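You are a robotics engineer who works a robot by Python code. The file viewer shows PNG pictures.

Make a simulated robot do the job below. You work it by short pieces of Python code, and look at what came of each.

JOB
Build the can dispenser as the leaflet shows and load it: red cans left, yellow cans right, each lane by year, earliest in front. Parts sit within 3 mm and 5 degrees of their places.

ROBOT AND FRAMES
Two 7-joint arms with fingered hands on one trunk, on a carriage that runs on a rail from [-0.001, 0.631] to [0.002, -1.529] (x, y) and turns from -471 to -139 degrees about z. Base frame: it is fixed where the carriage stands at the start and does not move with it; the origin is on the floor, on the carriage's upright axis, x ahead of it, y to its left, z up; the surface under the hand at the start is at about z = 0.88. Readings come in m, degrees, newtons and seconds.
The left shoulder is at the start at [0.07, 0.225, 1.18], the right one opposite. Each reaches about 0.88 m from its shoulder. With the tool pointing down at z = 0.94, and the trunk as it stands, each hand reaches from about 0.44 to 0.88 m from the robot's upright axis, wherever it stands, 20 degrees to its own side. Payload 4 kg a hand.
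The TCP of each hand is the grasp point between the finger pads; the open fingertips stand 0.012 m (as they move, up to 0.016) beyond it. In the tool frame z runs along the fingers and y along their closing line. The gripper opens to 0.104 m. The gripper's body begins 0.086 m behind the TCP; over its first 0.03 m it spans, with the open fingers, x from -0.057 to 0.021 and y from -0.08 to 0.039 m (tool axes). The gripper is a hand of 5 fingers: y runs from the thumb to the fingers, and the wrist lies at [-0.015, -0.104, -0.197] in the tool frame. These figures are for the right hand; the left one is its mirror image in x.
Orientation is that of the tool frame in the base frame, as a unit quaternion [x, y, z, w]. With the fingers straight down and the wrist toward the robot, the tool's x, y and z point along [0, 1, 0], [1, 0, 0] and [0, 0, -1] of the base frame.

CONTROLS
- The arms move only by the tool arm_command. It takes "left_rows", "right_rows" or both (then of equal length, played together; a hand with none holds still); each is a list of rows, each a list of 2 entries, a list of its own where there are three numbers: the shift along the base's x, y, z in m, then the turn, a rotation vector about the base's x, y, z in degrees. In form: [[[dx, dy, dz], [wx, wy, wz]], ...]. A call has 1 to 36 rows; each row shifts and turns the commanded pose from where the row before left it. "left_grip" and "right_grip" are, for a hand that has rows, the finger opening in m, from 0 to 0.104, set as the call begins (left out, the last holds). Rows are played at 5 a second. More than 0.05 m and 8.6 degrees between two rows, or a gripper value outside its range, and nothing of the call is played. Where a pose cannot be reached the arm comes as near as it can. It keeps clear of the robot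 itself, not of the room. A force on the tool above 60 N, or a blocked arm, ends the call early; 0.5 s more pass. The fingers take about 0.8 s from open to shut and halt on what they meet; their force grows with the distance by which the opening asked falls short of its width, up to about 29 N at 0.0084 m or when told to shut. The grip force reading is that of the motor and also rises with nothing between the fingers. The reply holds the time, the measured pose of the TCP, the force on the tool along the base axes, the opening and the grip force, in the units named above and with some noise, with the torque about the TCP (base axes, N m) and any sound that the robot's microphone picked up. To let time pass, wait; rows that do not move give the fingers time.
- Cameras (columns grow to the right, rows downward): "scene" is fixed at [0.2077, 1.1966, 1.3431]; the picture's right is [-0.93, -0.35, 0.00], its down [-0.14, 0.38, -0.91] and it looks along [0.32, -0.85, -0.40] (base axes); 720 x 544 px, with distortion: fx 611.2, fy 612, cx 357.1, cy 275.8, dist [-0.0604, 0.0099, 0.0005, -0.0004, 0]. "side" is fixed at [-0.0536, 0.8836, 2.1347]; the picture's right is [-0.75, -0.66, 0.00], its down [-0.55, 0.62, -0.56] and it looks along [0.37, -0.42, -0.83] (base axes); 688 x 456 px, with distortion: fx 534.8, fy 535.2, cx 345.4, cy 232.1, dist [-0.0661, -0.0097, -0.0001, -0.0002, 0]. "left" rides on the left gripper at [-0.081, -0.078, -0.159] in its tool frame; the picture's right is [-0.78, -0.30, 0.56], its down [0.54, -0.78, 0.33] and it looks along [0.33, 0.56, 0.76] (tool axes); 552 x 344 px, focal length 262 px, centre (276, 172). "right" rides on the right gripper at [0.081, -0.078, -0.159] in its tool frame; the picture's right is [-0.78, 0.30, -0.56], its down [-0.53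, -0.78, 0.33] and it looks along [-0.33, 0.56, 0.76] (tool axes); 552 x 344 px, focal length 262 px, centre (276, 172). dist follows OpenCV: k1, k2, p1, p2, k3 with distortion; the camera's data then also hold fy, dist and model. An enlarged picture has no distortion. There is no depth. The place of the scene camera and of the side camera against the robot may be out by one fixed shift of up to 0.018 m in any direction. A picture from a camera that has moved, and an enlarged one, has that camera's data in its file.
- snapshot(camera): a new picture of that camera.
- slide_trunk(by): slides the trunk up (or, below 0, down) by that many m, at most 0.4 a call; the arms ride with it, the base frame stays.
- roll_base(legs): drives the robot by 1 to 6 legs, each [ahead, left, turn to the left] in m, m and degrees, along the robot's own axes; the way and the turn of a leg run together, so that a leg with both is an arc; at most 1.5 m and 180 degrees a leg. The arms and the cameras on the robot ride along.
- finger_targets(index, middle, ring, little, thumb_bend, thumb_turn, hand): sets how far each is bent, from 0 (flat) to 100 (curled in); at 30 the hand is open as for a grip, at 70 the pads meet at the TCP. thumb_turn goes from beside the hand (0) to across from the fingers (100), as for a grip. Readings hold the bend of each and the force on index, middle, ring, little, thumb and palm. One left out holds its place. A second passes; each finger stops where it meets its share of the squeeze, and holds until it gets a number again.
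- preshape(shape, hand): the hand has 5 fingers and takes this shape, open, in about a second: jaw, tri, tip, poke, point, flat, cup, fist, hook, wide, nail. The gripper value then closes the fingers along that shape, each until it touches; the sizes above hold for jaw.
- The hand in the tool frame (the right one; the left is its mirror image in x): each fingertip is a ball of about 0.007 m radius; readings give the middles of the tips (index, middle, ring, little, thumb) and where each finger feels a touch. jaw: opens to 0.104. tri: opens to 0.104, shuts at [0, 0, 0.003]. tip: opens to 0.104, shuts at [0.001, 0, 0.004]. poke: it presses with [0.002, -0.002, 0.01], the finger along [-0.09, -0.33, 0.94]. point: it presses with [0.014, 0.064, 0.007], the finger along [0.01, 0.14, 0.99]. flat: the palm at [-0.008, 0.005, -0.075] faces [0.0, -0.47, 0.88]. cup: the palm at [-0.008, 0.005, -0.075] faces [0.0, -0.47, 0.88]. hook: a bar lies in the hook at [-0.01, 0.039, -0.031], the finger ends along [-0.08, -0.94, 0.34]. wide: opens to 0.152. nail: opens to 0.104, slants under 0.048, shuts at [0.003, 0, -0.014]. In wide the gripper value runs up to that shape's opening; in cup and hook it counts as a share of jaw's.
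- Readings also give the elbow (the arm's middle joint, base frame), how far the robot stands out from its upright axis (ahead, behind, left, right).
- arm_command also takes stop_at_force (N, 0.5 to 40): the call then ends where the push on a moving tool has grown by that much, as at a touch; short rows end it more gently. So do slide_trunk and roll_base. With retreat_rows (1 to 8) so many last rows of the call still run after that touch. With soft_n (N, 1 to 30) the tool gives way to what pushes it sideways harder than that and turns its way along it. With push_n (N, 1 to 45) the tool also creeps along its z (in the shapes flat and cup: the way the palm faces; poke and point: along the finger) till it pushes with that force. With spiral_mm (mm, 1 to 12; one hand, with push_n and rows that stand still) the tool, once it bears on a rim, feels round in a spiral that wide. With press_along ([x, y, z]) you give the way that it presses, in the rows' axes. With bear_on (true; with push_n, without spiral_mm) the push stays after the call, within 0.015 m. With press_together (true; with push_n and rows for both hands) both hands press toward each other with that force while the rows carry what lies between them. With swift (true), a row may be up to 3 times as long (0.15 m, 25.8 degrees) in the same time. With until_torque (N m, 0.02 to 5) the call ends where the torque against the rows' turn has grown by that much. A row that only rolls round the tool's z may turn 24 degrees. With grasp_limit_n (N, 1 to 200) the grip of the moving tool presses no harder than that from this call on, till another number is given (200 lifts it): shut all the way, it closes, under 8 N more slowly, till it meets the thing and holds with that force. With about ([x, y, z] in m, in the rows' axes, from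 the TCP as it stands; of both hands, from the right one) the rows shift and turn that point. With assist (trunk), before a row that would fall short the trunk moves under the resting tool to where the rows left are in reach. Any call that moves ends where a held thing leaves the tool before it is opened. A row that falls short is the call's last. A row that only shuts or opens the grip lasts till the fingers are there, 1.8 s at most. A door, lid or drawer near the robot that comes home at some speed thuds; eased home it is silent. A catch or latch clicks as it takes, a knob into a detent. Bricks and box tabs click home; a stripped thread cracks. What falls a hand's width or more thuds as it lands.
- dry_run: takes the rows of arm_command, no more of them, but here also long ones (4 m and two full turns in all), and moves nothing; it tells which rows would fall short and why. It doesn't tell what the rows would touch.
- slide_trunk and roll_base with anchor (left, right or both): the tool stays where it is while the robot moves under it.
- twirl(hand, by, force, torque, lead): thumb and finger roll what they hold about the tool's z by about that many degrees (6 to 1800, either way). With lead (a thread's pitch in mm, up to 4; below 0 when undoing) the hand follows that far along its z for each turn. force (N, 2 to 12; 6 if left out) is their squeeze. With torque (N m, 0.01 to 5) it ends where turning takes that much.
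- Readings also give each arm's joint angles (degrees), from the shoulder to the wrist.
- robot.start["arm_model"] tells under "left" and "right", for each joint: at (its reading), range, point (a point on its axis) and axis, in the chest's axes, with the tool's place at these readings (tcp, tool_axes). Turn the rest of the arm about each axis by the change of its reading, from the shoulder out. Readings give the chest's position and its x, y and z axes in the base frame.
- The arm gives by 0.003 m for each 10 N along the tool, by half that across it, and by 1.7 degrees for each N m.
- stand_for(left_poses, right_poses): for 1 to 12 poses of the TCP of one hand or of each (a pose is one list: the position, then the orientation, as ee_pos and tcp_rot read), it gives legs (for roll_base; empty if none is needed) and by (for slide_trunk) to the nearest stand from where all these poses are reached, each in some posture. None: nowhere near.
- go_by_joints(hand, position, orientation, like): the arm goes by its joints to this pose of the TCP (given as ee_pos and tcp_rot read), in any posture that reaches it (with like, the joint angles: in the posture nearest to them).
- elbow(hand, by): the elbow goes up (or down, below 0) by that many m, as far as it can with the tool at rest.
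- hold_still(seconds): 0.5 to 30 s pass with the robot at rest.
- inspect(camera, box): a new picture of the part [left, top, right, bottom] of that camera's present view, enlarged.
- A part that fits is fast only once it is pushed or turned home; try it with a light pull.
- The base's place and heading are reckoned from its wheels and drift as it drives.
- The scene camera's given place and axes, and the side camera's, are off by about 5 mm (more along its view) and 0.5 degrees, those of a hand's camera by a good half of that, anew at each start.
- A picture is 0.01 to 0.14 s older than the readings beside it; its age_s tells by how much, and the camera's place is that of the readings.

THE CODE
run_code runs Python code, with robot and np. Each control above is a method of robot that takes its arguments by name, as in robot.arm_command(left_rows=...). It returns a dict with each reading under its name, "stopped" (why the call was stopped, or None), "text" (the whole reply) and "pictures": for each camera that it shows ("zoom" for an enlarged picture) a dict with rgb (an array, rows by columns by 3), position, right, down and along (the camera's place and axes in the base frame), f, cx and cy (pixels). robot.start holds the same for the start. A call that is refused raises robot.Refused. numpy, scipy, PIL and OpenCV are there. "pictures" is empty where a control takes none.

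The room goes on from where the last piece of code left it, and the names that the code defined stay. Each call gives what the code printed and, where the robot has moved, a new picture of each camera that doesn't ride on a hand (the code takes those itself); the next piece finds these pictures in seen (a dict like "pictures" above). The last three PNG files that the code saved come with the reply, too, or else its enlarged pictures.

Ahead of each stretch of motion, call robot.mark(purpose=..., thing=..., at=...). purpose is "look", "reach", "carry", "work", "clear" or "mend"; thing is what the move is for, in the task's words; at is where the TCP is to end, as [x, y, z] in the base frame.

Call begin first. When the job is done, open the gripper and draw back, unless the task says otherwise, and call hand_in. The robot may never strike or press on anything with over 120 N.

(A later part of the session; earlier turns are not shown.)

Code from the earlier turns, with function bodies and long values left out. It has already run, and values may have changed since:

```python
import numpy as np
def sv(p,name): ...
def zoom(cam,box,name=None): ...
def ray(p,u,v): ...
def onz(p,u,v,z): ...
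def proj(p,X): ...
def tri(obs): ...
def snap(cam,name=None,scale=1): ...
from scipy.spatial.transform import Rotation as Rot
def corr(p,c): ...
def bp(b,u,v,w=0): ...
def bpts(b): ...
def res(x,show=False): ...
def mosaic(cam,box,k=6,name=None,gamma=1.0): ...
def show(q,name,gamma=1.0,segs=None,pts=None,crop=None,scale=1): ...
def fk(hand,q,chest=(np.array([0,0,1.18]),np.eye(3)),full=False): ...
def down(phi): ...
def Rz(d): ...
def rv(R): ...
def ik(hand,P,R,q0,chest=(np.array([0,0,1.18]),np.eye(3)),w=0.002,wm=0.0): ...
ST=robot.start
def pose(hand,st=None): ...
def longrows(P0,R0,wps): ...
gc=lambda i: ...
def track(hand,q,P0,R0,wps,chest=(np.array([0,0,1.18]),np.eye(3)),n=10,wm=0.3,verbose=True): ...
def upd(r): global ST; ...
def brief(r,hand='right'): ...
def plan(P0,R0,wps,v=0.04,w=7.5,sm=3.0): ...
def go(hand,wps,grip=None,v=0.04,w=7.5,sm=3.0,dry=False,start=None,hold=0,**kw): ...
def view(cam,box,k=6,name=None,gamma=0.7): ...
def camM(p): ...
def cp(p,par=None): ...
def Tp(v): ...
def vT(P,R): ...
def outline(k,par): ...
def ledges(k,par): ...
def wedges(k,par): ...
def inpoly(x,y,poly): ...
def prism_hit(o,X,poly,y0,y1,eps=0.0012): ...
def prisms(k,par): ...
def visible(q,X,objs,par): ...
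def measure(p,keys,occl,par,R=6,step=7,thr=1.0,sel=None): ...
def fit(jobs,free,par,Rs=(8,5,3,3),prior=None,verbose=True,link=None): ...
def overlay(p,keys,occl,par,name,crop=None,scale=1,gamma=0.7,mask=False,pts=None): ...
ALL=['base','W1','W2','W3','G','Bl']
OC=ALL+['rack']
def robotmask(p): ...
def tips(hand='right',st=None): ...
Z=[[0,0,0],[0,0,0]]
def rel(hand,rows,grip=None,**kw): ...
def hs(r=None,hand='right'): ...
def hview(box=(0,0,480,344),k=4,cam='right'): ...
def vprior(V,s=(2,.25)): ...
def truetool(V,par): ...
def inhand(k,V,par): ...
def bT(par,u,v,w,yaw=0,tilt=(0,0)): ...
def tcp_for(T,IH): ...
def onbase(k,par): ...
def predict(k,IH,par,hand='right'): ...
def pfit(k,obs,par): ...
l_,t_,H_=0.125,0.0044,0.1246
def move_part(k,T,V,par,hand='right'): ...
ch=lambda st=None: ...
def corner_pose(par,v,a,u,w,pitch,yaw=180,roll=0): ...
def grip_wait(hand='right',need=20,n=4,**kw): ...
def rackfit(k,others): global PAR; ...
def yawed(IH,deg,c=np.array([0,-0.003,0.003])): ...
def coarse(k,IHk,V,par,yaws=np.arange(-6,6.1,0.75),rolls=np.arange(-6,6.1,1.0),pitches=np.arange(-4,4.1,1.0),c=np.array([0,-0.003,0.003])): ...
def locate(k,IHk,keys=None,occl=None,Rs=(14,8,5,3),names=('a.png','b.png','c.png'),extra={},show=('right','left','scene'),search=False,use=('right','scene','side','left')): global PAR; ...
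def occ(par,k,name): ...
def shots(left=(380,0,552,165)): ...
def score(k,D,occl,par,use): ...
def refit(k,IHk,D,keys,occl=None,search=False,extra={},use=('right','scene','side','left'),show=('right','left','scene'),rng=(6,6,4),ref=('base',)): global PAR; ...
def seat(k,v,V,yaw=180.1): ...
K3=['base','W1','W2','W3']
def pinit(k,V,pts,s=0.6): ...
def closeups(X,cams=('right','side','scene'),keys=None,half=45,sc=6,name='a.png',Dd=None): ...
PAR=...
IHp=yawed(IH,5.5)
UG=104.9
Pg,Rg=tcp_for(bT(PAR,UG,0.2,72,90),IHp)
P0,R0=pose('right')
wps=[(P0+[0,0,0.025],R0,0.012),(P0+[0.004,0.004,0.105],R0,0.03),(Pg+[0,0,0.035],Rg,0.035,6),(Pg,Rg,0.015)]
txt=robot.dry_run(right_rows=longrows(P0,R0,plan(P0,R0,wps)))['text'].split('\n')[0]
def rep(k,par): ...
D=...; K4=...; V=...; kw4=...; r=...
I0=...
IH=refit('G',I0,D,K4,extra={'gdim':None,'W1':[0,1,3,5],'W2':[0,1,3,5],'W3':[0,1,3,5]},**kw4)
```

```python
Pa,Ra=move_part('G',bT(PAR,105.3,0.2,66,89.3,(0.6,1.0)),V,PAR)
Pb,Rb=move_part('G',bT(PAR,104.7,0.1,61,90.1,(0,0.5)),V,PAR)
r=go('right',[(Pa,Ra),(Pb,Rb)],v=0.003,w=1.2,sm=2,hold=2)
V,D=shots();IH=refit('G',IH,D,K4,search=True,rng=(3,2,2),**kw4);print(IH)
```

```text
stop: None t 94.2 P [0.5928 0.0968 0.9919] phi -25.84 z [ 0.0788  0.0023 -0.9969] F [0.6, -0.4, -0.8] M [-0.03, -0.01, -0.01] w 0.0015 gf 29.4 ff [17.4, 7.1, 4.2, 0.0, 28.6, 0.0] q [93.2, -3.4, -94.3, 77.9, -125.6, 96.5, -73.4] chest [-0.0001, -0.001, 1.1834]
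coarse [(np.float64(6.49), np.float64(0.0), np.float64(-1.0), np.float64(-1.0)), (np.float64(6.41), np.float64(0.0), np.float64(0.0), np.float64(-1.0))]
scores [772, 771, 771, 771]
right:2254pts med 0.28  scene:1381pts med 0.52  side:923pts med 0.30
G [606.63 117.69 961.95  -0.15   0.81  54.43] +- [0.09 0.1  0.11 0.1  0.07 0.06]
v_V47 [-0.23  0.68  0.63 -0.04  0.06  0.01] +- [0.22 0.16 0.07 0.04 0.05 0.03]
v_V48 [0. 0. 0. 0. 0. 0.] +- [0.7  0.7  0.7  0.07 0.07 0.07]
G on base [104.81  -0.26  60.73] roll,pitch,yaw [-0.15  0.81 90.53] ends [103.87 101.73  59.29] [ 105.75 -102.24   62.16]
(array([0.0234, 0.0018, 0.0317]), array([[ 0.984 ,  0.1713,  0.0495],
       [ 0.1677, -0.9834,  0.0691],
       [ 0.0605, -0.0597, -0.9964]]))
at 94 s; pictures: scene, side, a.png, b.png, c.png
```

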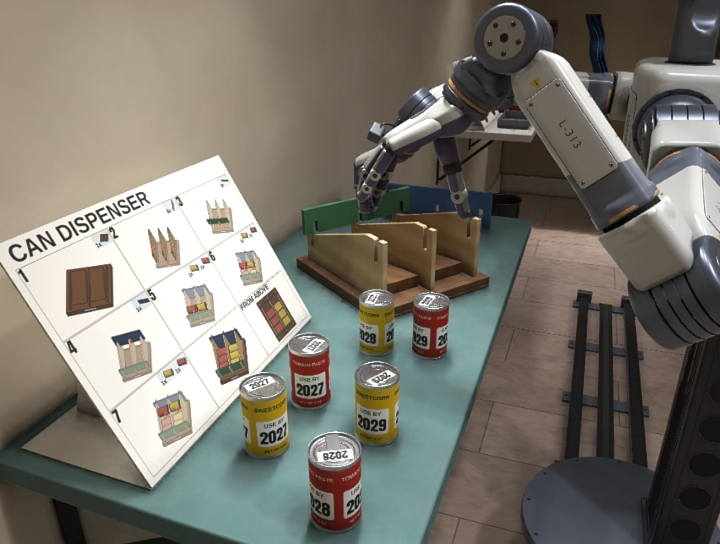

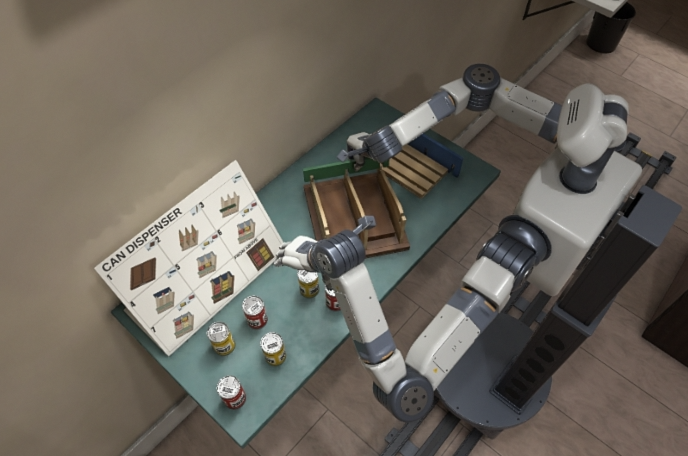

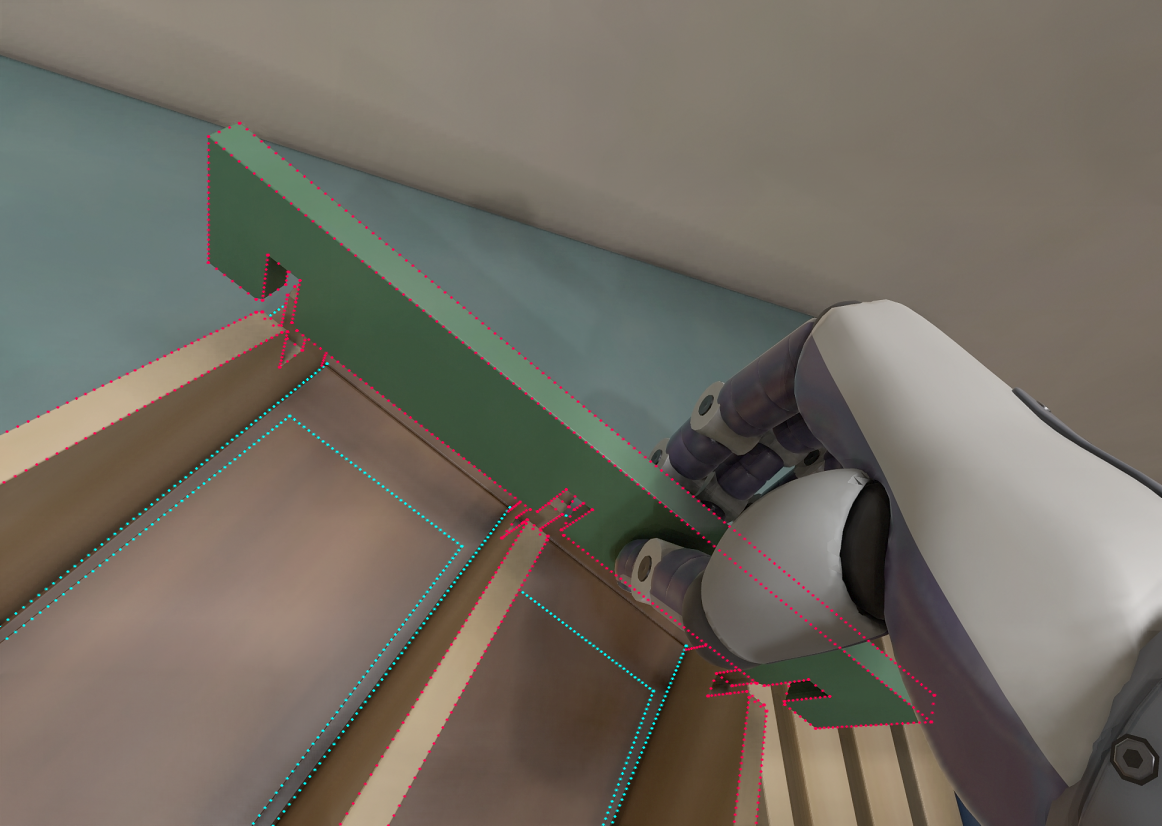

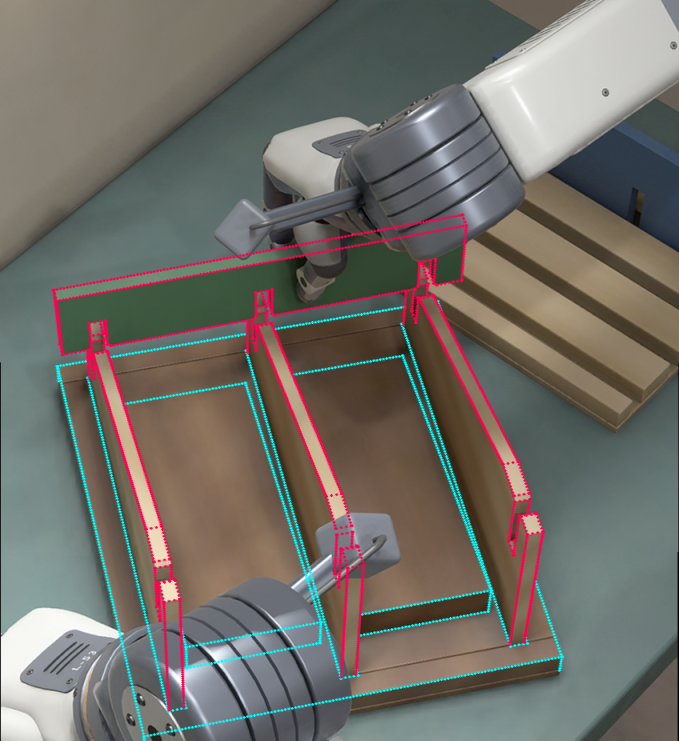

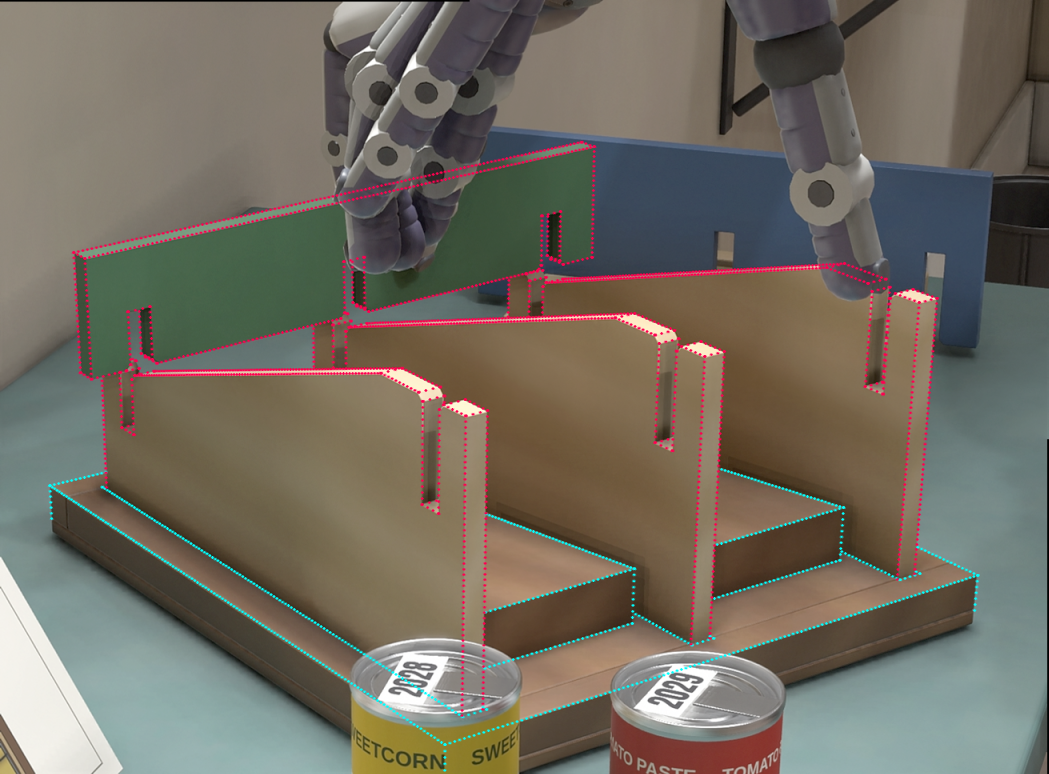

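```python
Pa,Ra=move_part('G',bT(PAR,104.7,0.1,58,90.15,(0,0.6)),V,PAR)
Pb,Rb=move_part('G',bT(PAR,104.7,0.1,47,90.15,(0,0.2)),V,PAR)
robot.mark(purpose='work',thing='slide the green panel down into the front slots',at=[float(x) for x in Pb-[0,0,0.04]])
r=go('right',[(Pa,Ra),(Pb,Rb)],v=0.003,w=0.4,sm=1,hold=1,stop_at_force=4)
kw4['show']=('right','scene')
V,D=shots();IH=refit('G',IH,D,K4,**kw4);print(IH)
```

```text
stop: None t 95.8 P [0.5922 0.0955 0.9789] phi -26.12 z [ 0.0831  0.0142 -0.9964] F [0.5, 0.4, -0.1] M [-0.02, 0.0, 0.01] w 0.0014 gf 28.8 ff [16.8, 6.0, 4.2, 0.6, 27.3, 0.1] q [92.0, -3.1, -95.3, 78.5, -126.7, 95.5, -71.8] chest [-0.0001, -0.0009, 1.1834]
scores [711, 659]
right:2203pts med 0.33  scene:1314pts med 0.71  side:872pts med 0.87
G [605.69 118.73 948.84  -0.6    0.11  55.76] +- [0.11 0.11 0.12 0.11 0.09 0.07]
v_V49 [ 0.6   3.16 -1.19 -0.32  0.05 -0.21] +- [0.23 0.16 0.07 0.04 0.06 0.03]
v_V50 [0. 0. 0. 0. 0. 0.] +- [0.7  0.7  0.7  0.07 0.07 0.07]
G on base [103.44   0.03  47.62] roll,pitch,yaw [-0.6   0.11 91.85] ends [100.14 101.97  47.42] [ 106.74 -101.92   47.82]
(array([0.0236, 0.0006, 0.0306]), array([[ 0.989 ,  0.1403,  0.0472],
       [ 0.1374, -0.9887,  0.06  ],
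       [ 0.0551, -0.0529, -0.9971]]))
at 96 s; pictures: scene, side, a.png, b.png
```

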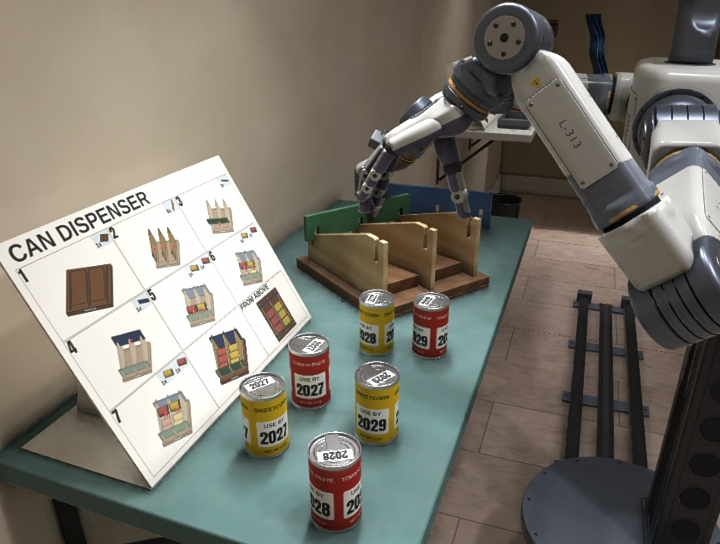

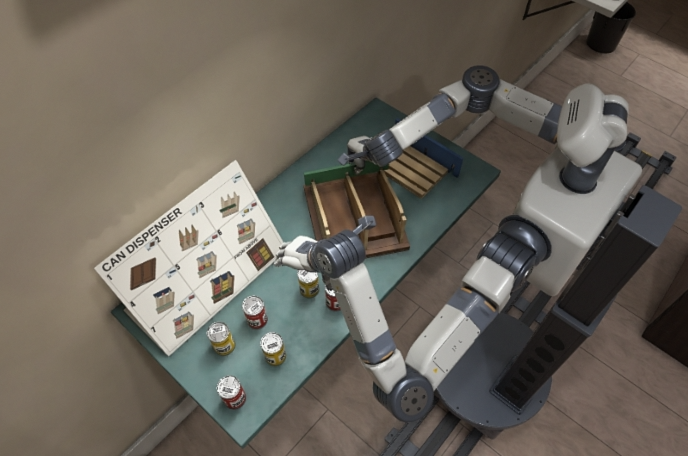

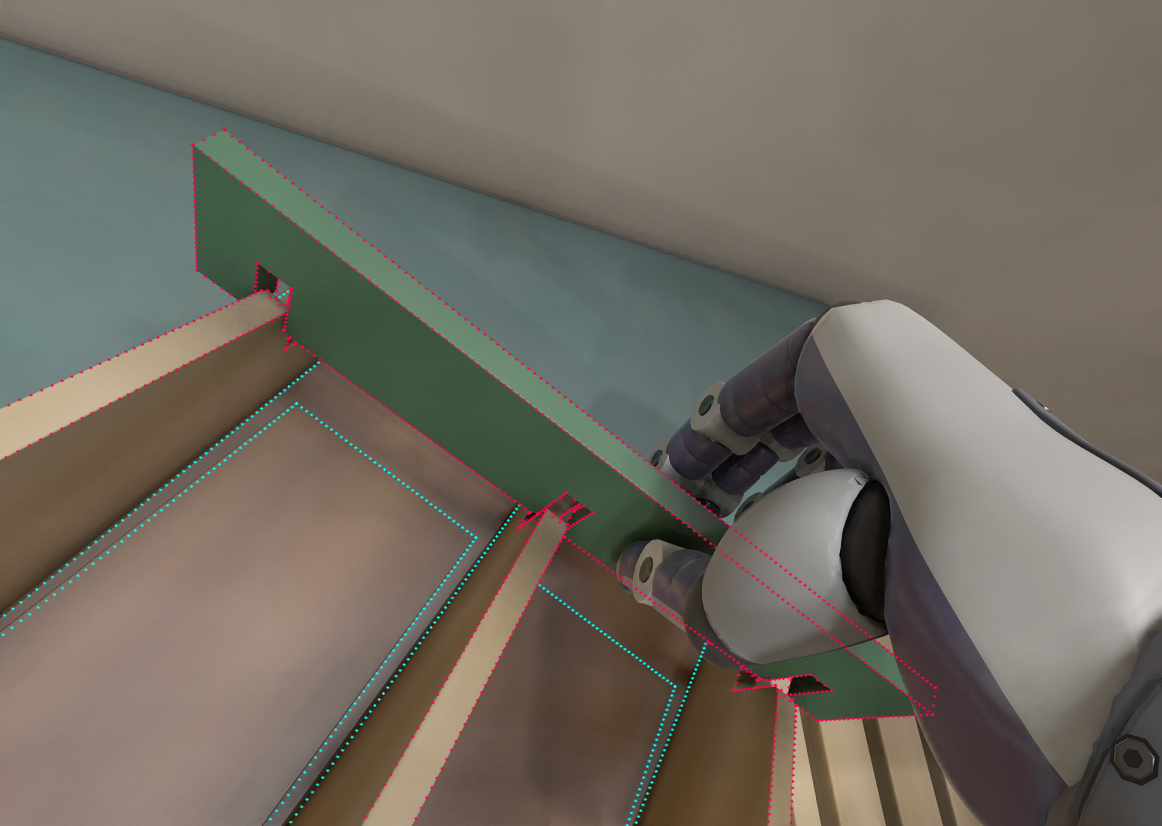

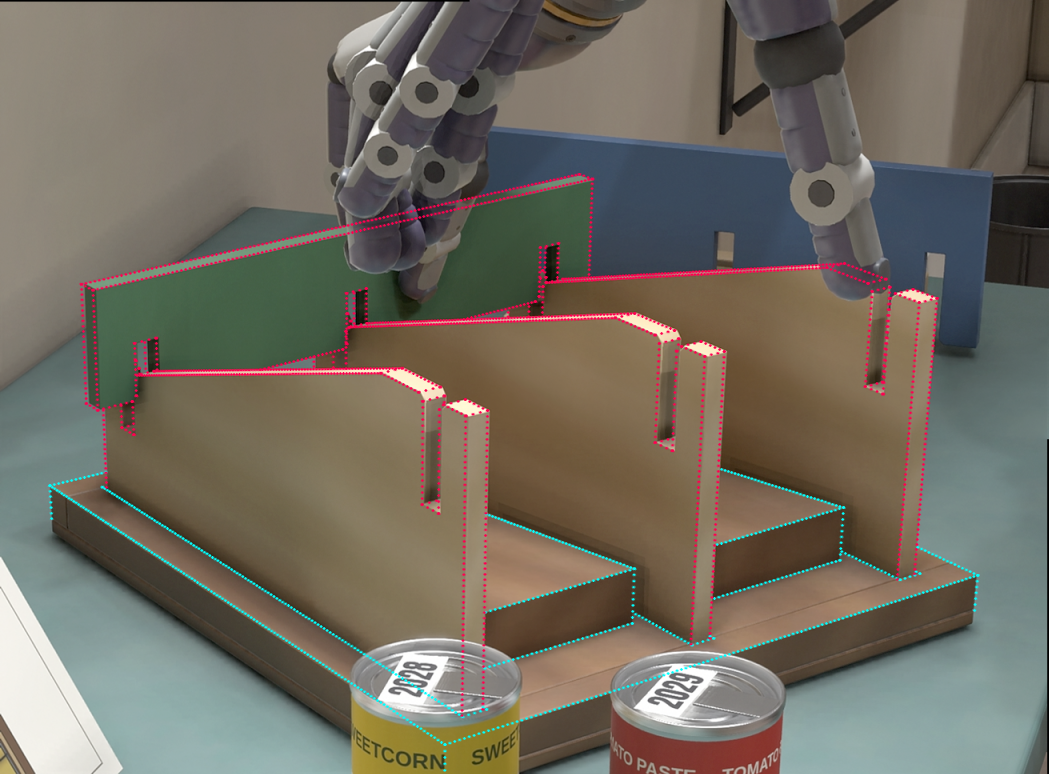

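```python
WF={'W1':[0,1,3,5],'W2':[0,1,3,5],'W3':[0,1,3,5]}
def slots():
    for k in('W1','W2','W3'):
        p,r_=onbase(k,PAR);print(k,'roll',PAR[k][3].round(2),'front slot',(p+r_@[-105.15,0,71.6]).round(2),'back slot',(p+r_@[105.15,0,124.7]).round(2))
kw4['ref']=('base',)
IH=refit('G',IH,D,K4,extra=WF,**kw4);slots()
```

```text
scores [612, 649]
right:2319pts med 0.24  scene:1314pts med 0.47  side:871pts med 0.31
G [605.53 117.92 948.51  -0.5   -0.11  55.94] +- [0.1  0.1  0.11 0.11 0.07 0.07]
v_V49 [ 0.14  1.38 -1.25 -0.07  0.03 -0.05] +- [0.25 0.24 0.12 0.05 0.06 0.03]
v_V50 [-0. -0.  0. -0. -0. -0.] +- [0.7  0.7  0.7  0.07 0.07 0.07]
W1 [581.79 262.87 886.92  -0.64   0.   143.76] +- [0.17 0.32 0.19 0.05]
W2 [521.97 180.18 886.82  -0.76   0.   143.93] +- [0.14 0.28 0.16 0.05]
W3 [462.12  97.65 886.72  -0.41   0.   143.77] +- [0.17 0.3  0.19 0.07]
G on base [103.78  -0.73  47.29] roll,pitch,yaw [-0.5  -0.11 92.04] ends [100.15 101.21  47.48] [ 107.41 -102.66   47.1 ]
W1 roll -0.64 front slot [104.36 101.35  57.3 ] back slot [-105.94  101.3   110.39]
W2 roll -0.76 front slot [104.73  -0.54  57.19] back slot [-105.57   -1.34  110.29]
W3 roll -0.41 front slot [ 104.99 -102.35   57.1 ] back slot [-105.31 -102.24  110.2 ]
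at 96 s; pictures: a.png, b.png
```

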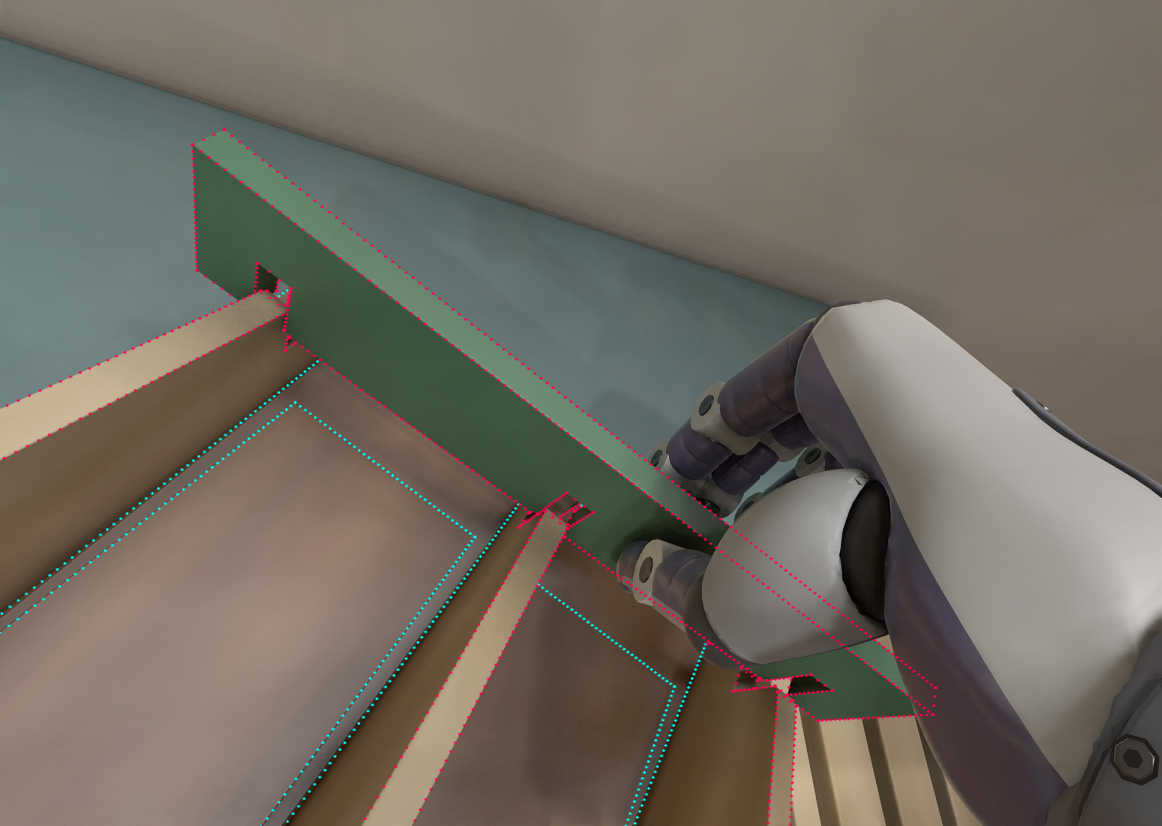

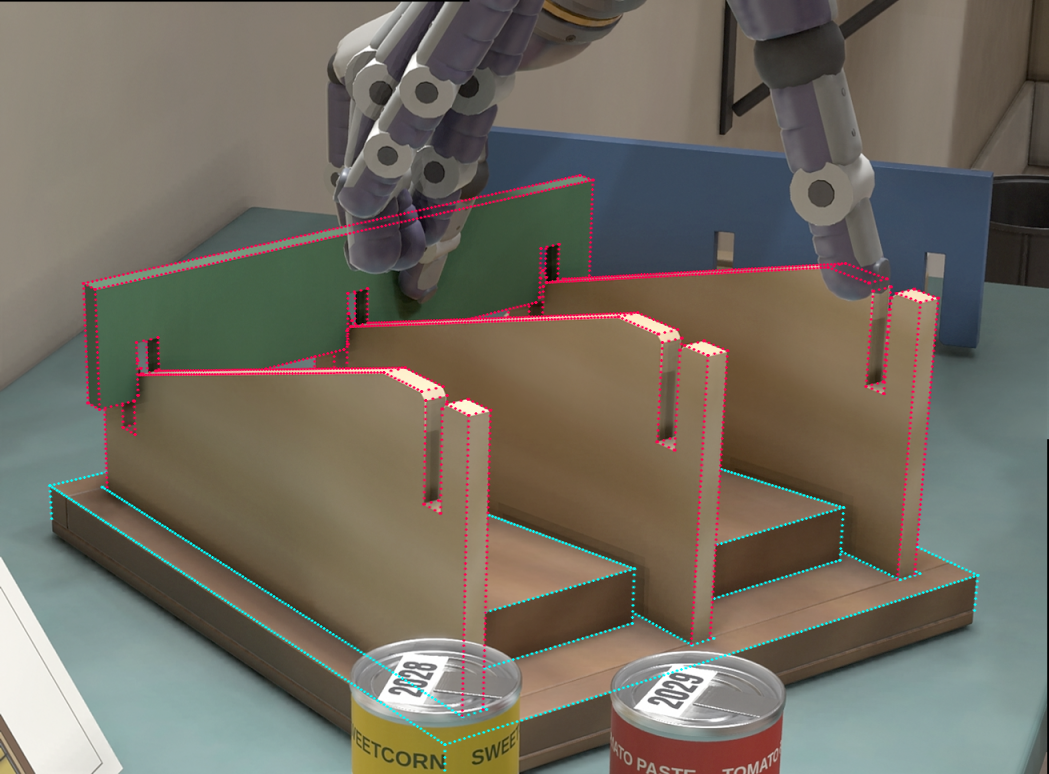

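```python
Pa,Ra=move_part('G',bT(PAR,104.7,0.1,42,90.1,(0,0)),V,PAR)
Pb,Rb=move_part('G',bT(PAR,104.7,0.1,36,90.1,(0,0)),V,PAR)
r=go('right',[(Pa,Ra),(Pb,Rb)],v=0.003,w=0.7,sm=1,hold=1,stop_at_force=4)
V,D=shots();IH=refit('G',IH,D,K4,extra=WF,search=True,rng=(3,2,2),**kw4);print(IH);slots()
```

```text
stop: None t 97.4 P [0.5941 0.0968 0.9658] phi -28.28 z [ 0.0748  0.0191 -0.997 ] F [-0.3, 0.2, -0.7] M [0.02, 0.03, 0.02] w 0.0013 gf 28.9 ff [16.7, 6.0, 3.7, 0.9, 27.4, 0.0] q [90.9, -3.9, -95.8, 76.8, -126.8, 95.6, -70.3] chest [-0.0001, -0.001, 1.1834]
coarse [(np.float64(6.32), np.float64(0.0), np.float64(0.0), np.float64(0.0)), (np.float64(6.26), np.float64(0.0), np.float64(1.0), np.float64(0.0))]
scores [637, 622, 622, 622]
right:1910pts med 0.24  scene:1261pts med 0.49  side:845pts med 0.36
G [607.59 117.59 937.    -0.46   0.67  53.73] +- [0.11 0.11 0.12 0.12 0.08 0.07]
v_V51 [-0.89 -0.21 -0.87 -0.1  -0.03 -0.06] +- [0.3  0.24 0.12 0.06 0.07 0.03]
v_V52 [-0. -0.  0. -0. -0. -0.] +- [0.7  0.7  0.7  0.07 0.07 0.07]
W1 [581.61 263.06 886.92   0.07   0.   143.7 ] +- [0.19 0.35 0.23 0.08]
W2 [521.94 180.16 886.82  -0.02   0.   143.91] +- [0.15 0.29 0.17 0.06]
W3 [462.15  97.59 886.72  -0.1    0.   143.81] +- [0.19 0.3  0.19 0.08]
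G on base [105.64   0.22  35.78] roll,pitch,yaw [-0.46  0.67 89.82] ends [105.95 102.22  34.59] [ 105.33 -101.77   36.98]
(array([0.0241, 0.0009, 0.0295]), array([[ 0.988 ,  0.1405,  0.0636],
       [ 0.1373, -0.9892,  0.0518],
       [ 0.0701, -0.0424, -0.9966]]))
W1 roll 0.07 front slot [104.09 102.17  57.3 ] back slot [-106.2  103.   110.4]
W2 roll -0.02 front slot [104.72   0.31  57.2 ] back slot [-105.58    0.28  110.3 ]
W3 roll -0.1 front slot [ 105.05 -101.91   57.1 ] back slot [-105.25 -101.67  110.2 ]
at 97 s; pictures: scene, side, a.png, b.png
```

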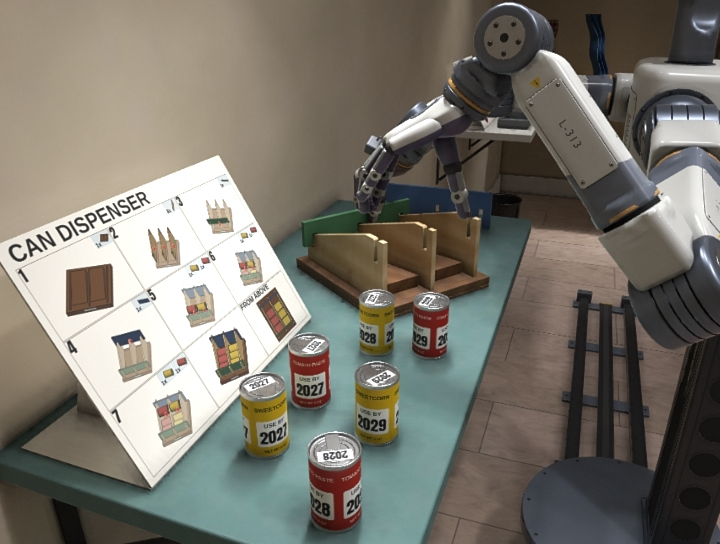

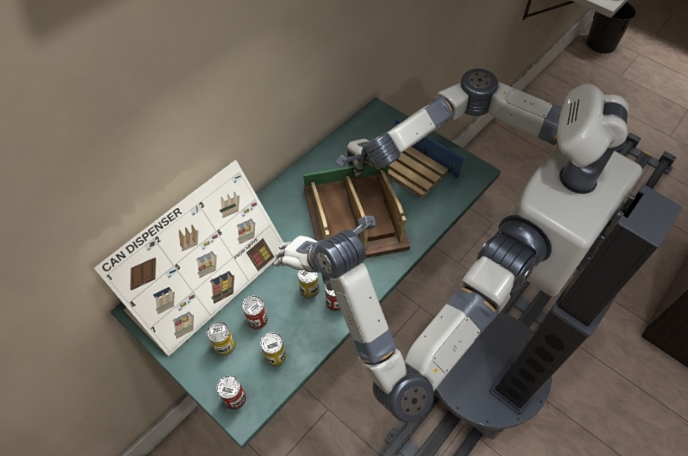

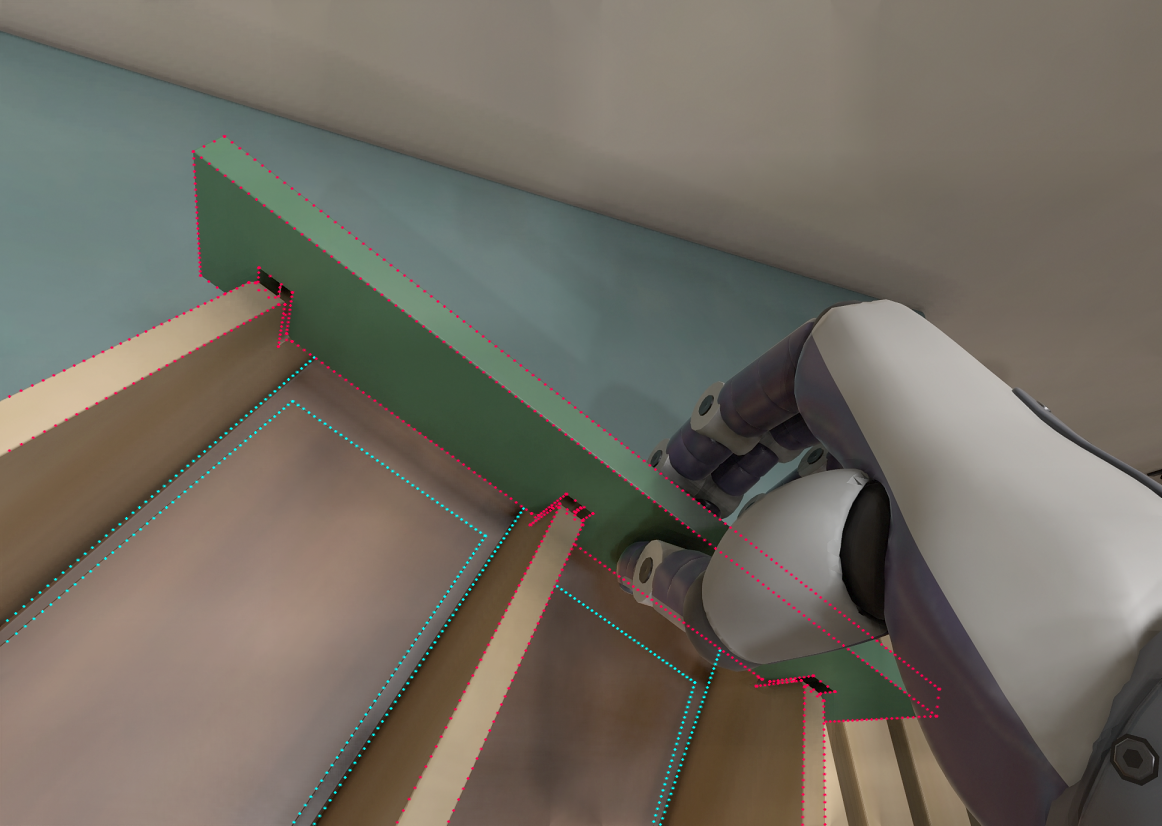

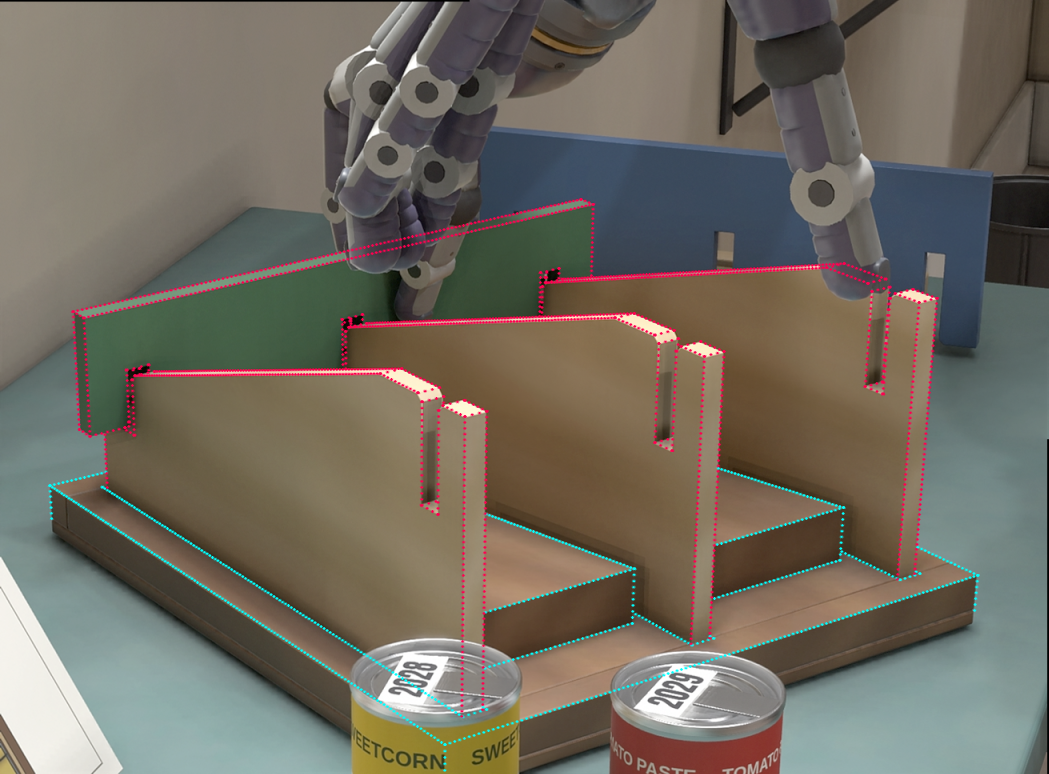

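```python
Pa,Ra=move_part('G',bT(PAR,104.75,0.2,33.5,90.1,(-0.2,0.3)),V,PAR)
Pb,Rb=move_part('G',bT(PAR,104.7,0.2,25,90.1,(0,0.1)),V,PAR)
Pc,Rc=move_part('G',bT(PAR,104.7,0.2,3.5,90.1,(0,0)),V,PAR)
r=go('right',[(Pa,Ra,0.0015),(Pb,Rb,0.002),(Pc,Rc,0.003)],v=0.003,w=0.4,sm=1,hold=2,stop_at_force=8)
V,D=shots();IH=refit('G',IH,D,K4,extra=WF,search=True,rng=(3,2,2),**kw4);print(IH);slots()
```

```text
stop: None t 101.0 P [0.5927 0.097  0.9374] phi -28.18 z [ 0.0761  0.0247 -0.9968] F [-0.2, -1.0, 5.5] M [-0.01, 0.03, 0.02] w 0.0013 gf 29.5 ff [17.5, 6.2, 3.7, 1.5, 28.4, 0.0] q [85.8, -3.8, -94.6, 76.3, -131.9, 95.3, -70.4] chest [-0.0007, -0.0007, 1.1839]
coarse [(np.float64(5.47), np.float64(0.75), np.float64(2.0), np.float64(-1.0)), (np.float64(5.44), np.float64(0.75), np.float64(1.0), np.float64(-1.0))]
scores [589, 567, 572, 574]
right:1460pts med 0.36  scene:1253pts med 0.47  side:809pts med 0.35
G [606.72 118.38 908.42   0.01  -0.09  54.01] +- [0.14 0.12 0.13 0.13 0.08 0.08]
v_V53 [-1.06  1.    0.71 -0.02 -0.03 -0.03] +- [0.29 0.27 0.15 0.07 0.08 0.04]
v_V54 [-0. -0. -0.  0.  0.  0.] +- [0.7  0.7  0.7  0.07 0.07 0.07]
W1 [581.95 262.98 886.92  -0.12   0.   143.82] +- [0.21 0.3  0.22 0.05]
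W2 [521.81 180.04 886.82   0.12   0.   143.89] +- [0.16 0.26 0.17 0.06]
W3 [461.85  97.73 886.72  -0.07   0.   143.79] +- [0.17 0.29 0.19 0.07]
G on base [104.47   0.35   7.2 ] roll,pitch,yaw [ 0.01 -0.09 90.11] ends [104.27 102.35   7.36] [ 104.67 -101.65    7.05]
(array([0.0234, 0.0019, 0.0313]), array([[ 0.9888,  0.1382,  0.0559],
       [ 0.1351, -0.9892,  0.0562],
       [ 0.0631, -0.0481, -0.9969]]))
W1 roll -0.12 front slot [104.42 102.3   57.3 ] back slot [-105.88  102.49  110.4 ]
W2 roll 0.12 front slot [104.69   0.27  57.2 ] back slot [-105.61    0.45  110.3 ]
W3 roll -0.07 front slot [ 104.73 -101.98   57.1 ] back slot [-105.57 -101.62  110.2 ]
at 101 s; pictures: scene, side, a.png, b.png
```

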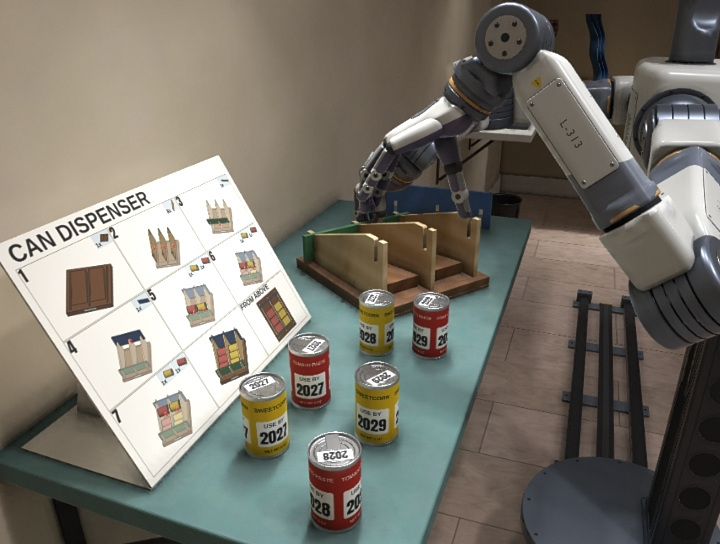

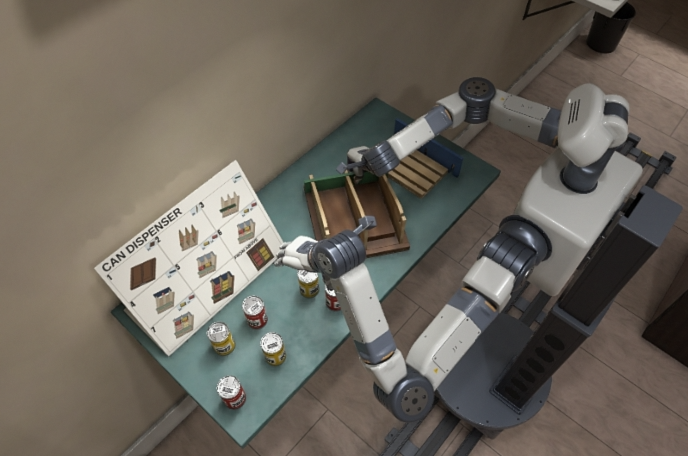

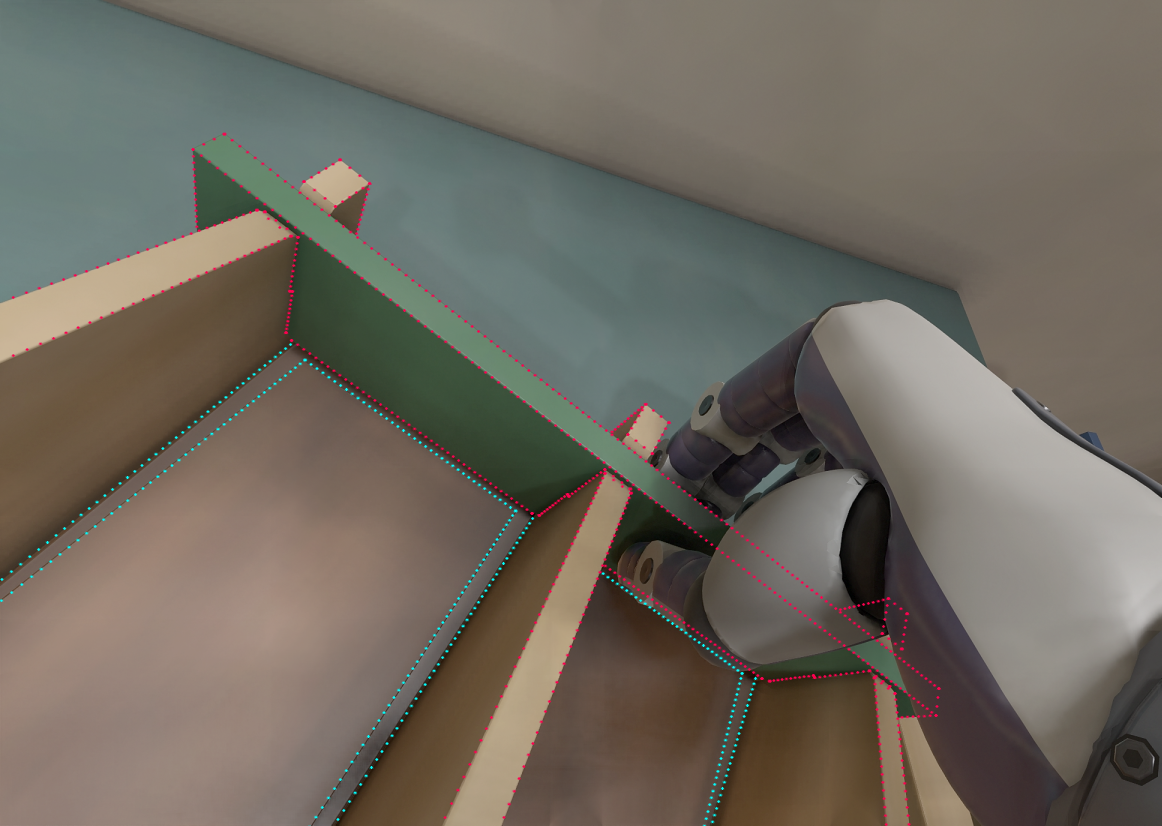

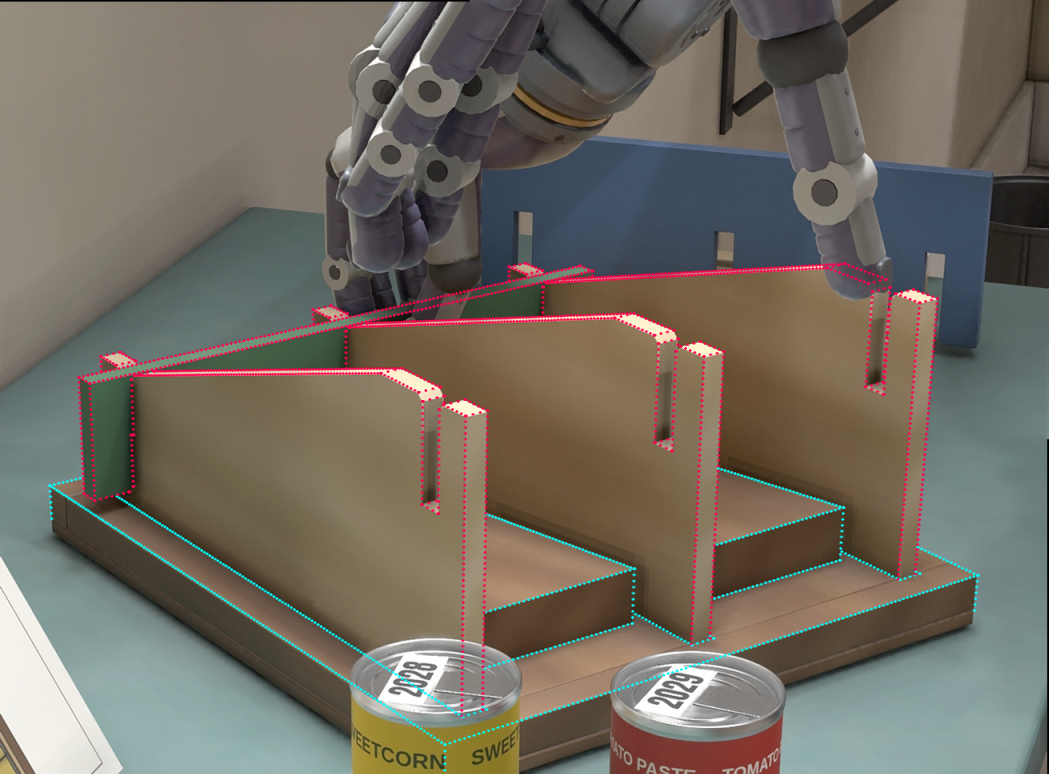

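```python
PAR['G']=vT(*bT(PAR,104.5,0.3,7.2,90.05))
P0,R0=pose('right')
Pbl=np.array([0.484,-0.1515,0.947])
wps=[(P0+[0.002,-0.001,0.065],R0,0.025),(np.array([0.56,-0.02,1.025]),down(-55)),(Pbl+[0,0,0.07],down(-90)),(Pbl+[0,0,0.035],down(-90),0.025),(Pbl+[0,0,0.002],down(-90),0.014)]
Pp=bT(PAR,-102,-25,88)[0]
w2=[w[:2] for w in wps]+[(Pbl+[0,0,0.15],down(-90)),(Pp+[0,0,0.12],down(-27)),(Pp,down(-27))]
txt=robot.dry_run(right_rows=longrows(P0,R0,w2))['text'].split('\n')[0];print(txt)
_=track('right',np.array(ST['right_joint angles']),P0,R0,w2,ch(),n=5)
if 'every row' in txt:
    robot.mark(purpose='clear',thing='green front panel',at=[float(x) for x in wps[0][0]])
    r=rel('right',[Z],grip=0.032)
    if max(r['right_finger forces'])<1:
        robot.mark(purpose='reach',thing='blue back panel',at=[float(x) for x in Pbl])
        r=go('right',wps)
        V=hview();PAR=fit([(V,['Bl','base','G'],OC)],{'v_'+V['id']:None},PAR,Rs=(20,10,5,3),prior=vprior(V,(1,.12)))
        print(truetool(V,PAR));overlay(V,ALL,OC,PAR,'a.png',scale=0.6,pts=tips())
```

```text
right hand would fall short: row 7, 8 (row 7: the arm would meet the robot's body; short by 0.047 m and 8.0 degrees; no clear posture reaches the last pose from here; it does with the tool turned by [7.0, 13.0, 0.0] degrees about the base axes; with assist the robot looks for a place from which the rows are in reach)
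[0.595 0.096 1.002] [  99.   -4.  -99.   77. -118.   93.  -70.] 0.0 18.9 elbow [ 0.4  -0.18  1.23]
[ 0.56  -0.02   1.025] [ 110.    6. -108.   87.  -97.  101.  -49.] 0.0 14.3 elbow [ 0.39 -0.24  1.29]
[ 0.484 -0.152  1.017] [ 120.   19. -122.  104.  -76.  100.  -17.] 0.0 14.6 elbow [ 0.36 -0.32  1.34]
[ 0.484 -0.152  0.982] [ 118.   17. -125.  104.  -77.   96.  -16.] 0.0 18.9 elbow [ 0.37 -0.31  1.33]
[ 0.484 -0.152  0.949] [ 114.   17. -126.  104.  -81.   95.  -13.] 0.0 20.4 elbow [ 0.38 -0.31  1.31]
[ 0.484 -0.152  1.097] [ 131.   18. -123.  101.  -68.  103.  -25.] 0.0 11.5 elbow [ 0.32 -0.31  1.39]
[0.425 0.22  1.109] [116. -23. -90.  74. -96. 105. -60.] 4.95 0.0 elbow [ 0.34 -0.07  1.32]
[0.425 0.22  0.989] [  91.  -23.  -90.   79. -119.  110.  -57.] 6.81 0.0 elbow [ 0.37 -0.07  1.19]
at 101 s; pictures: scene, side
```

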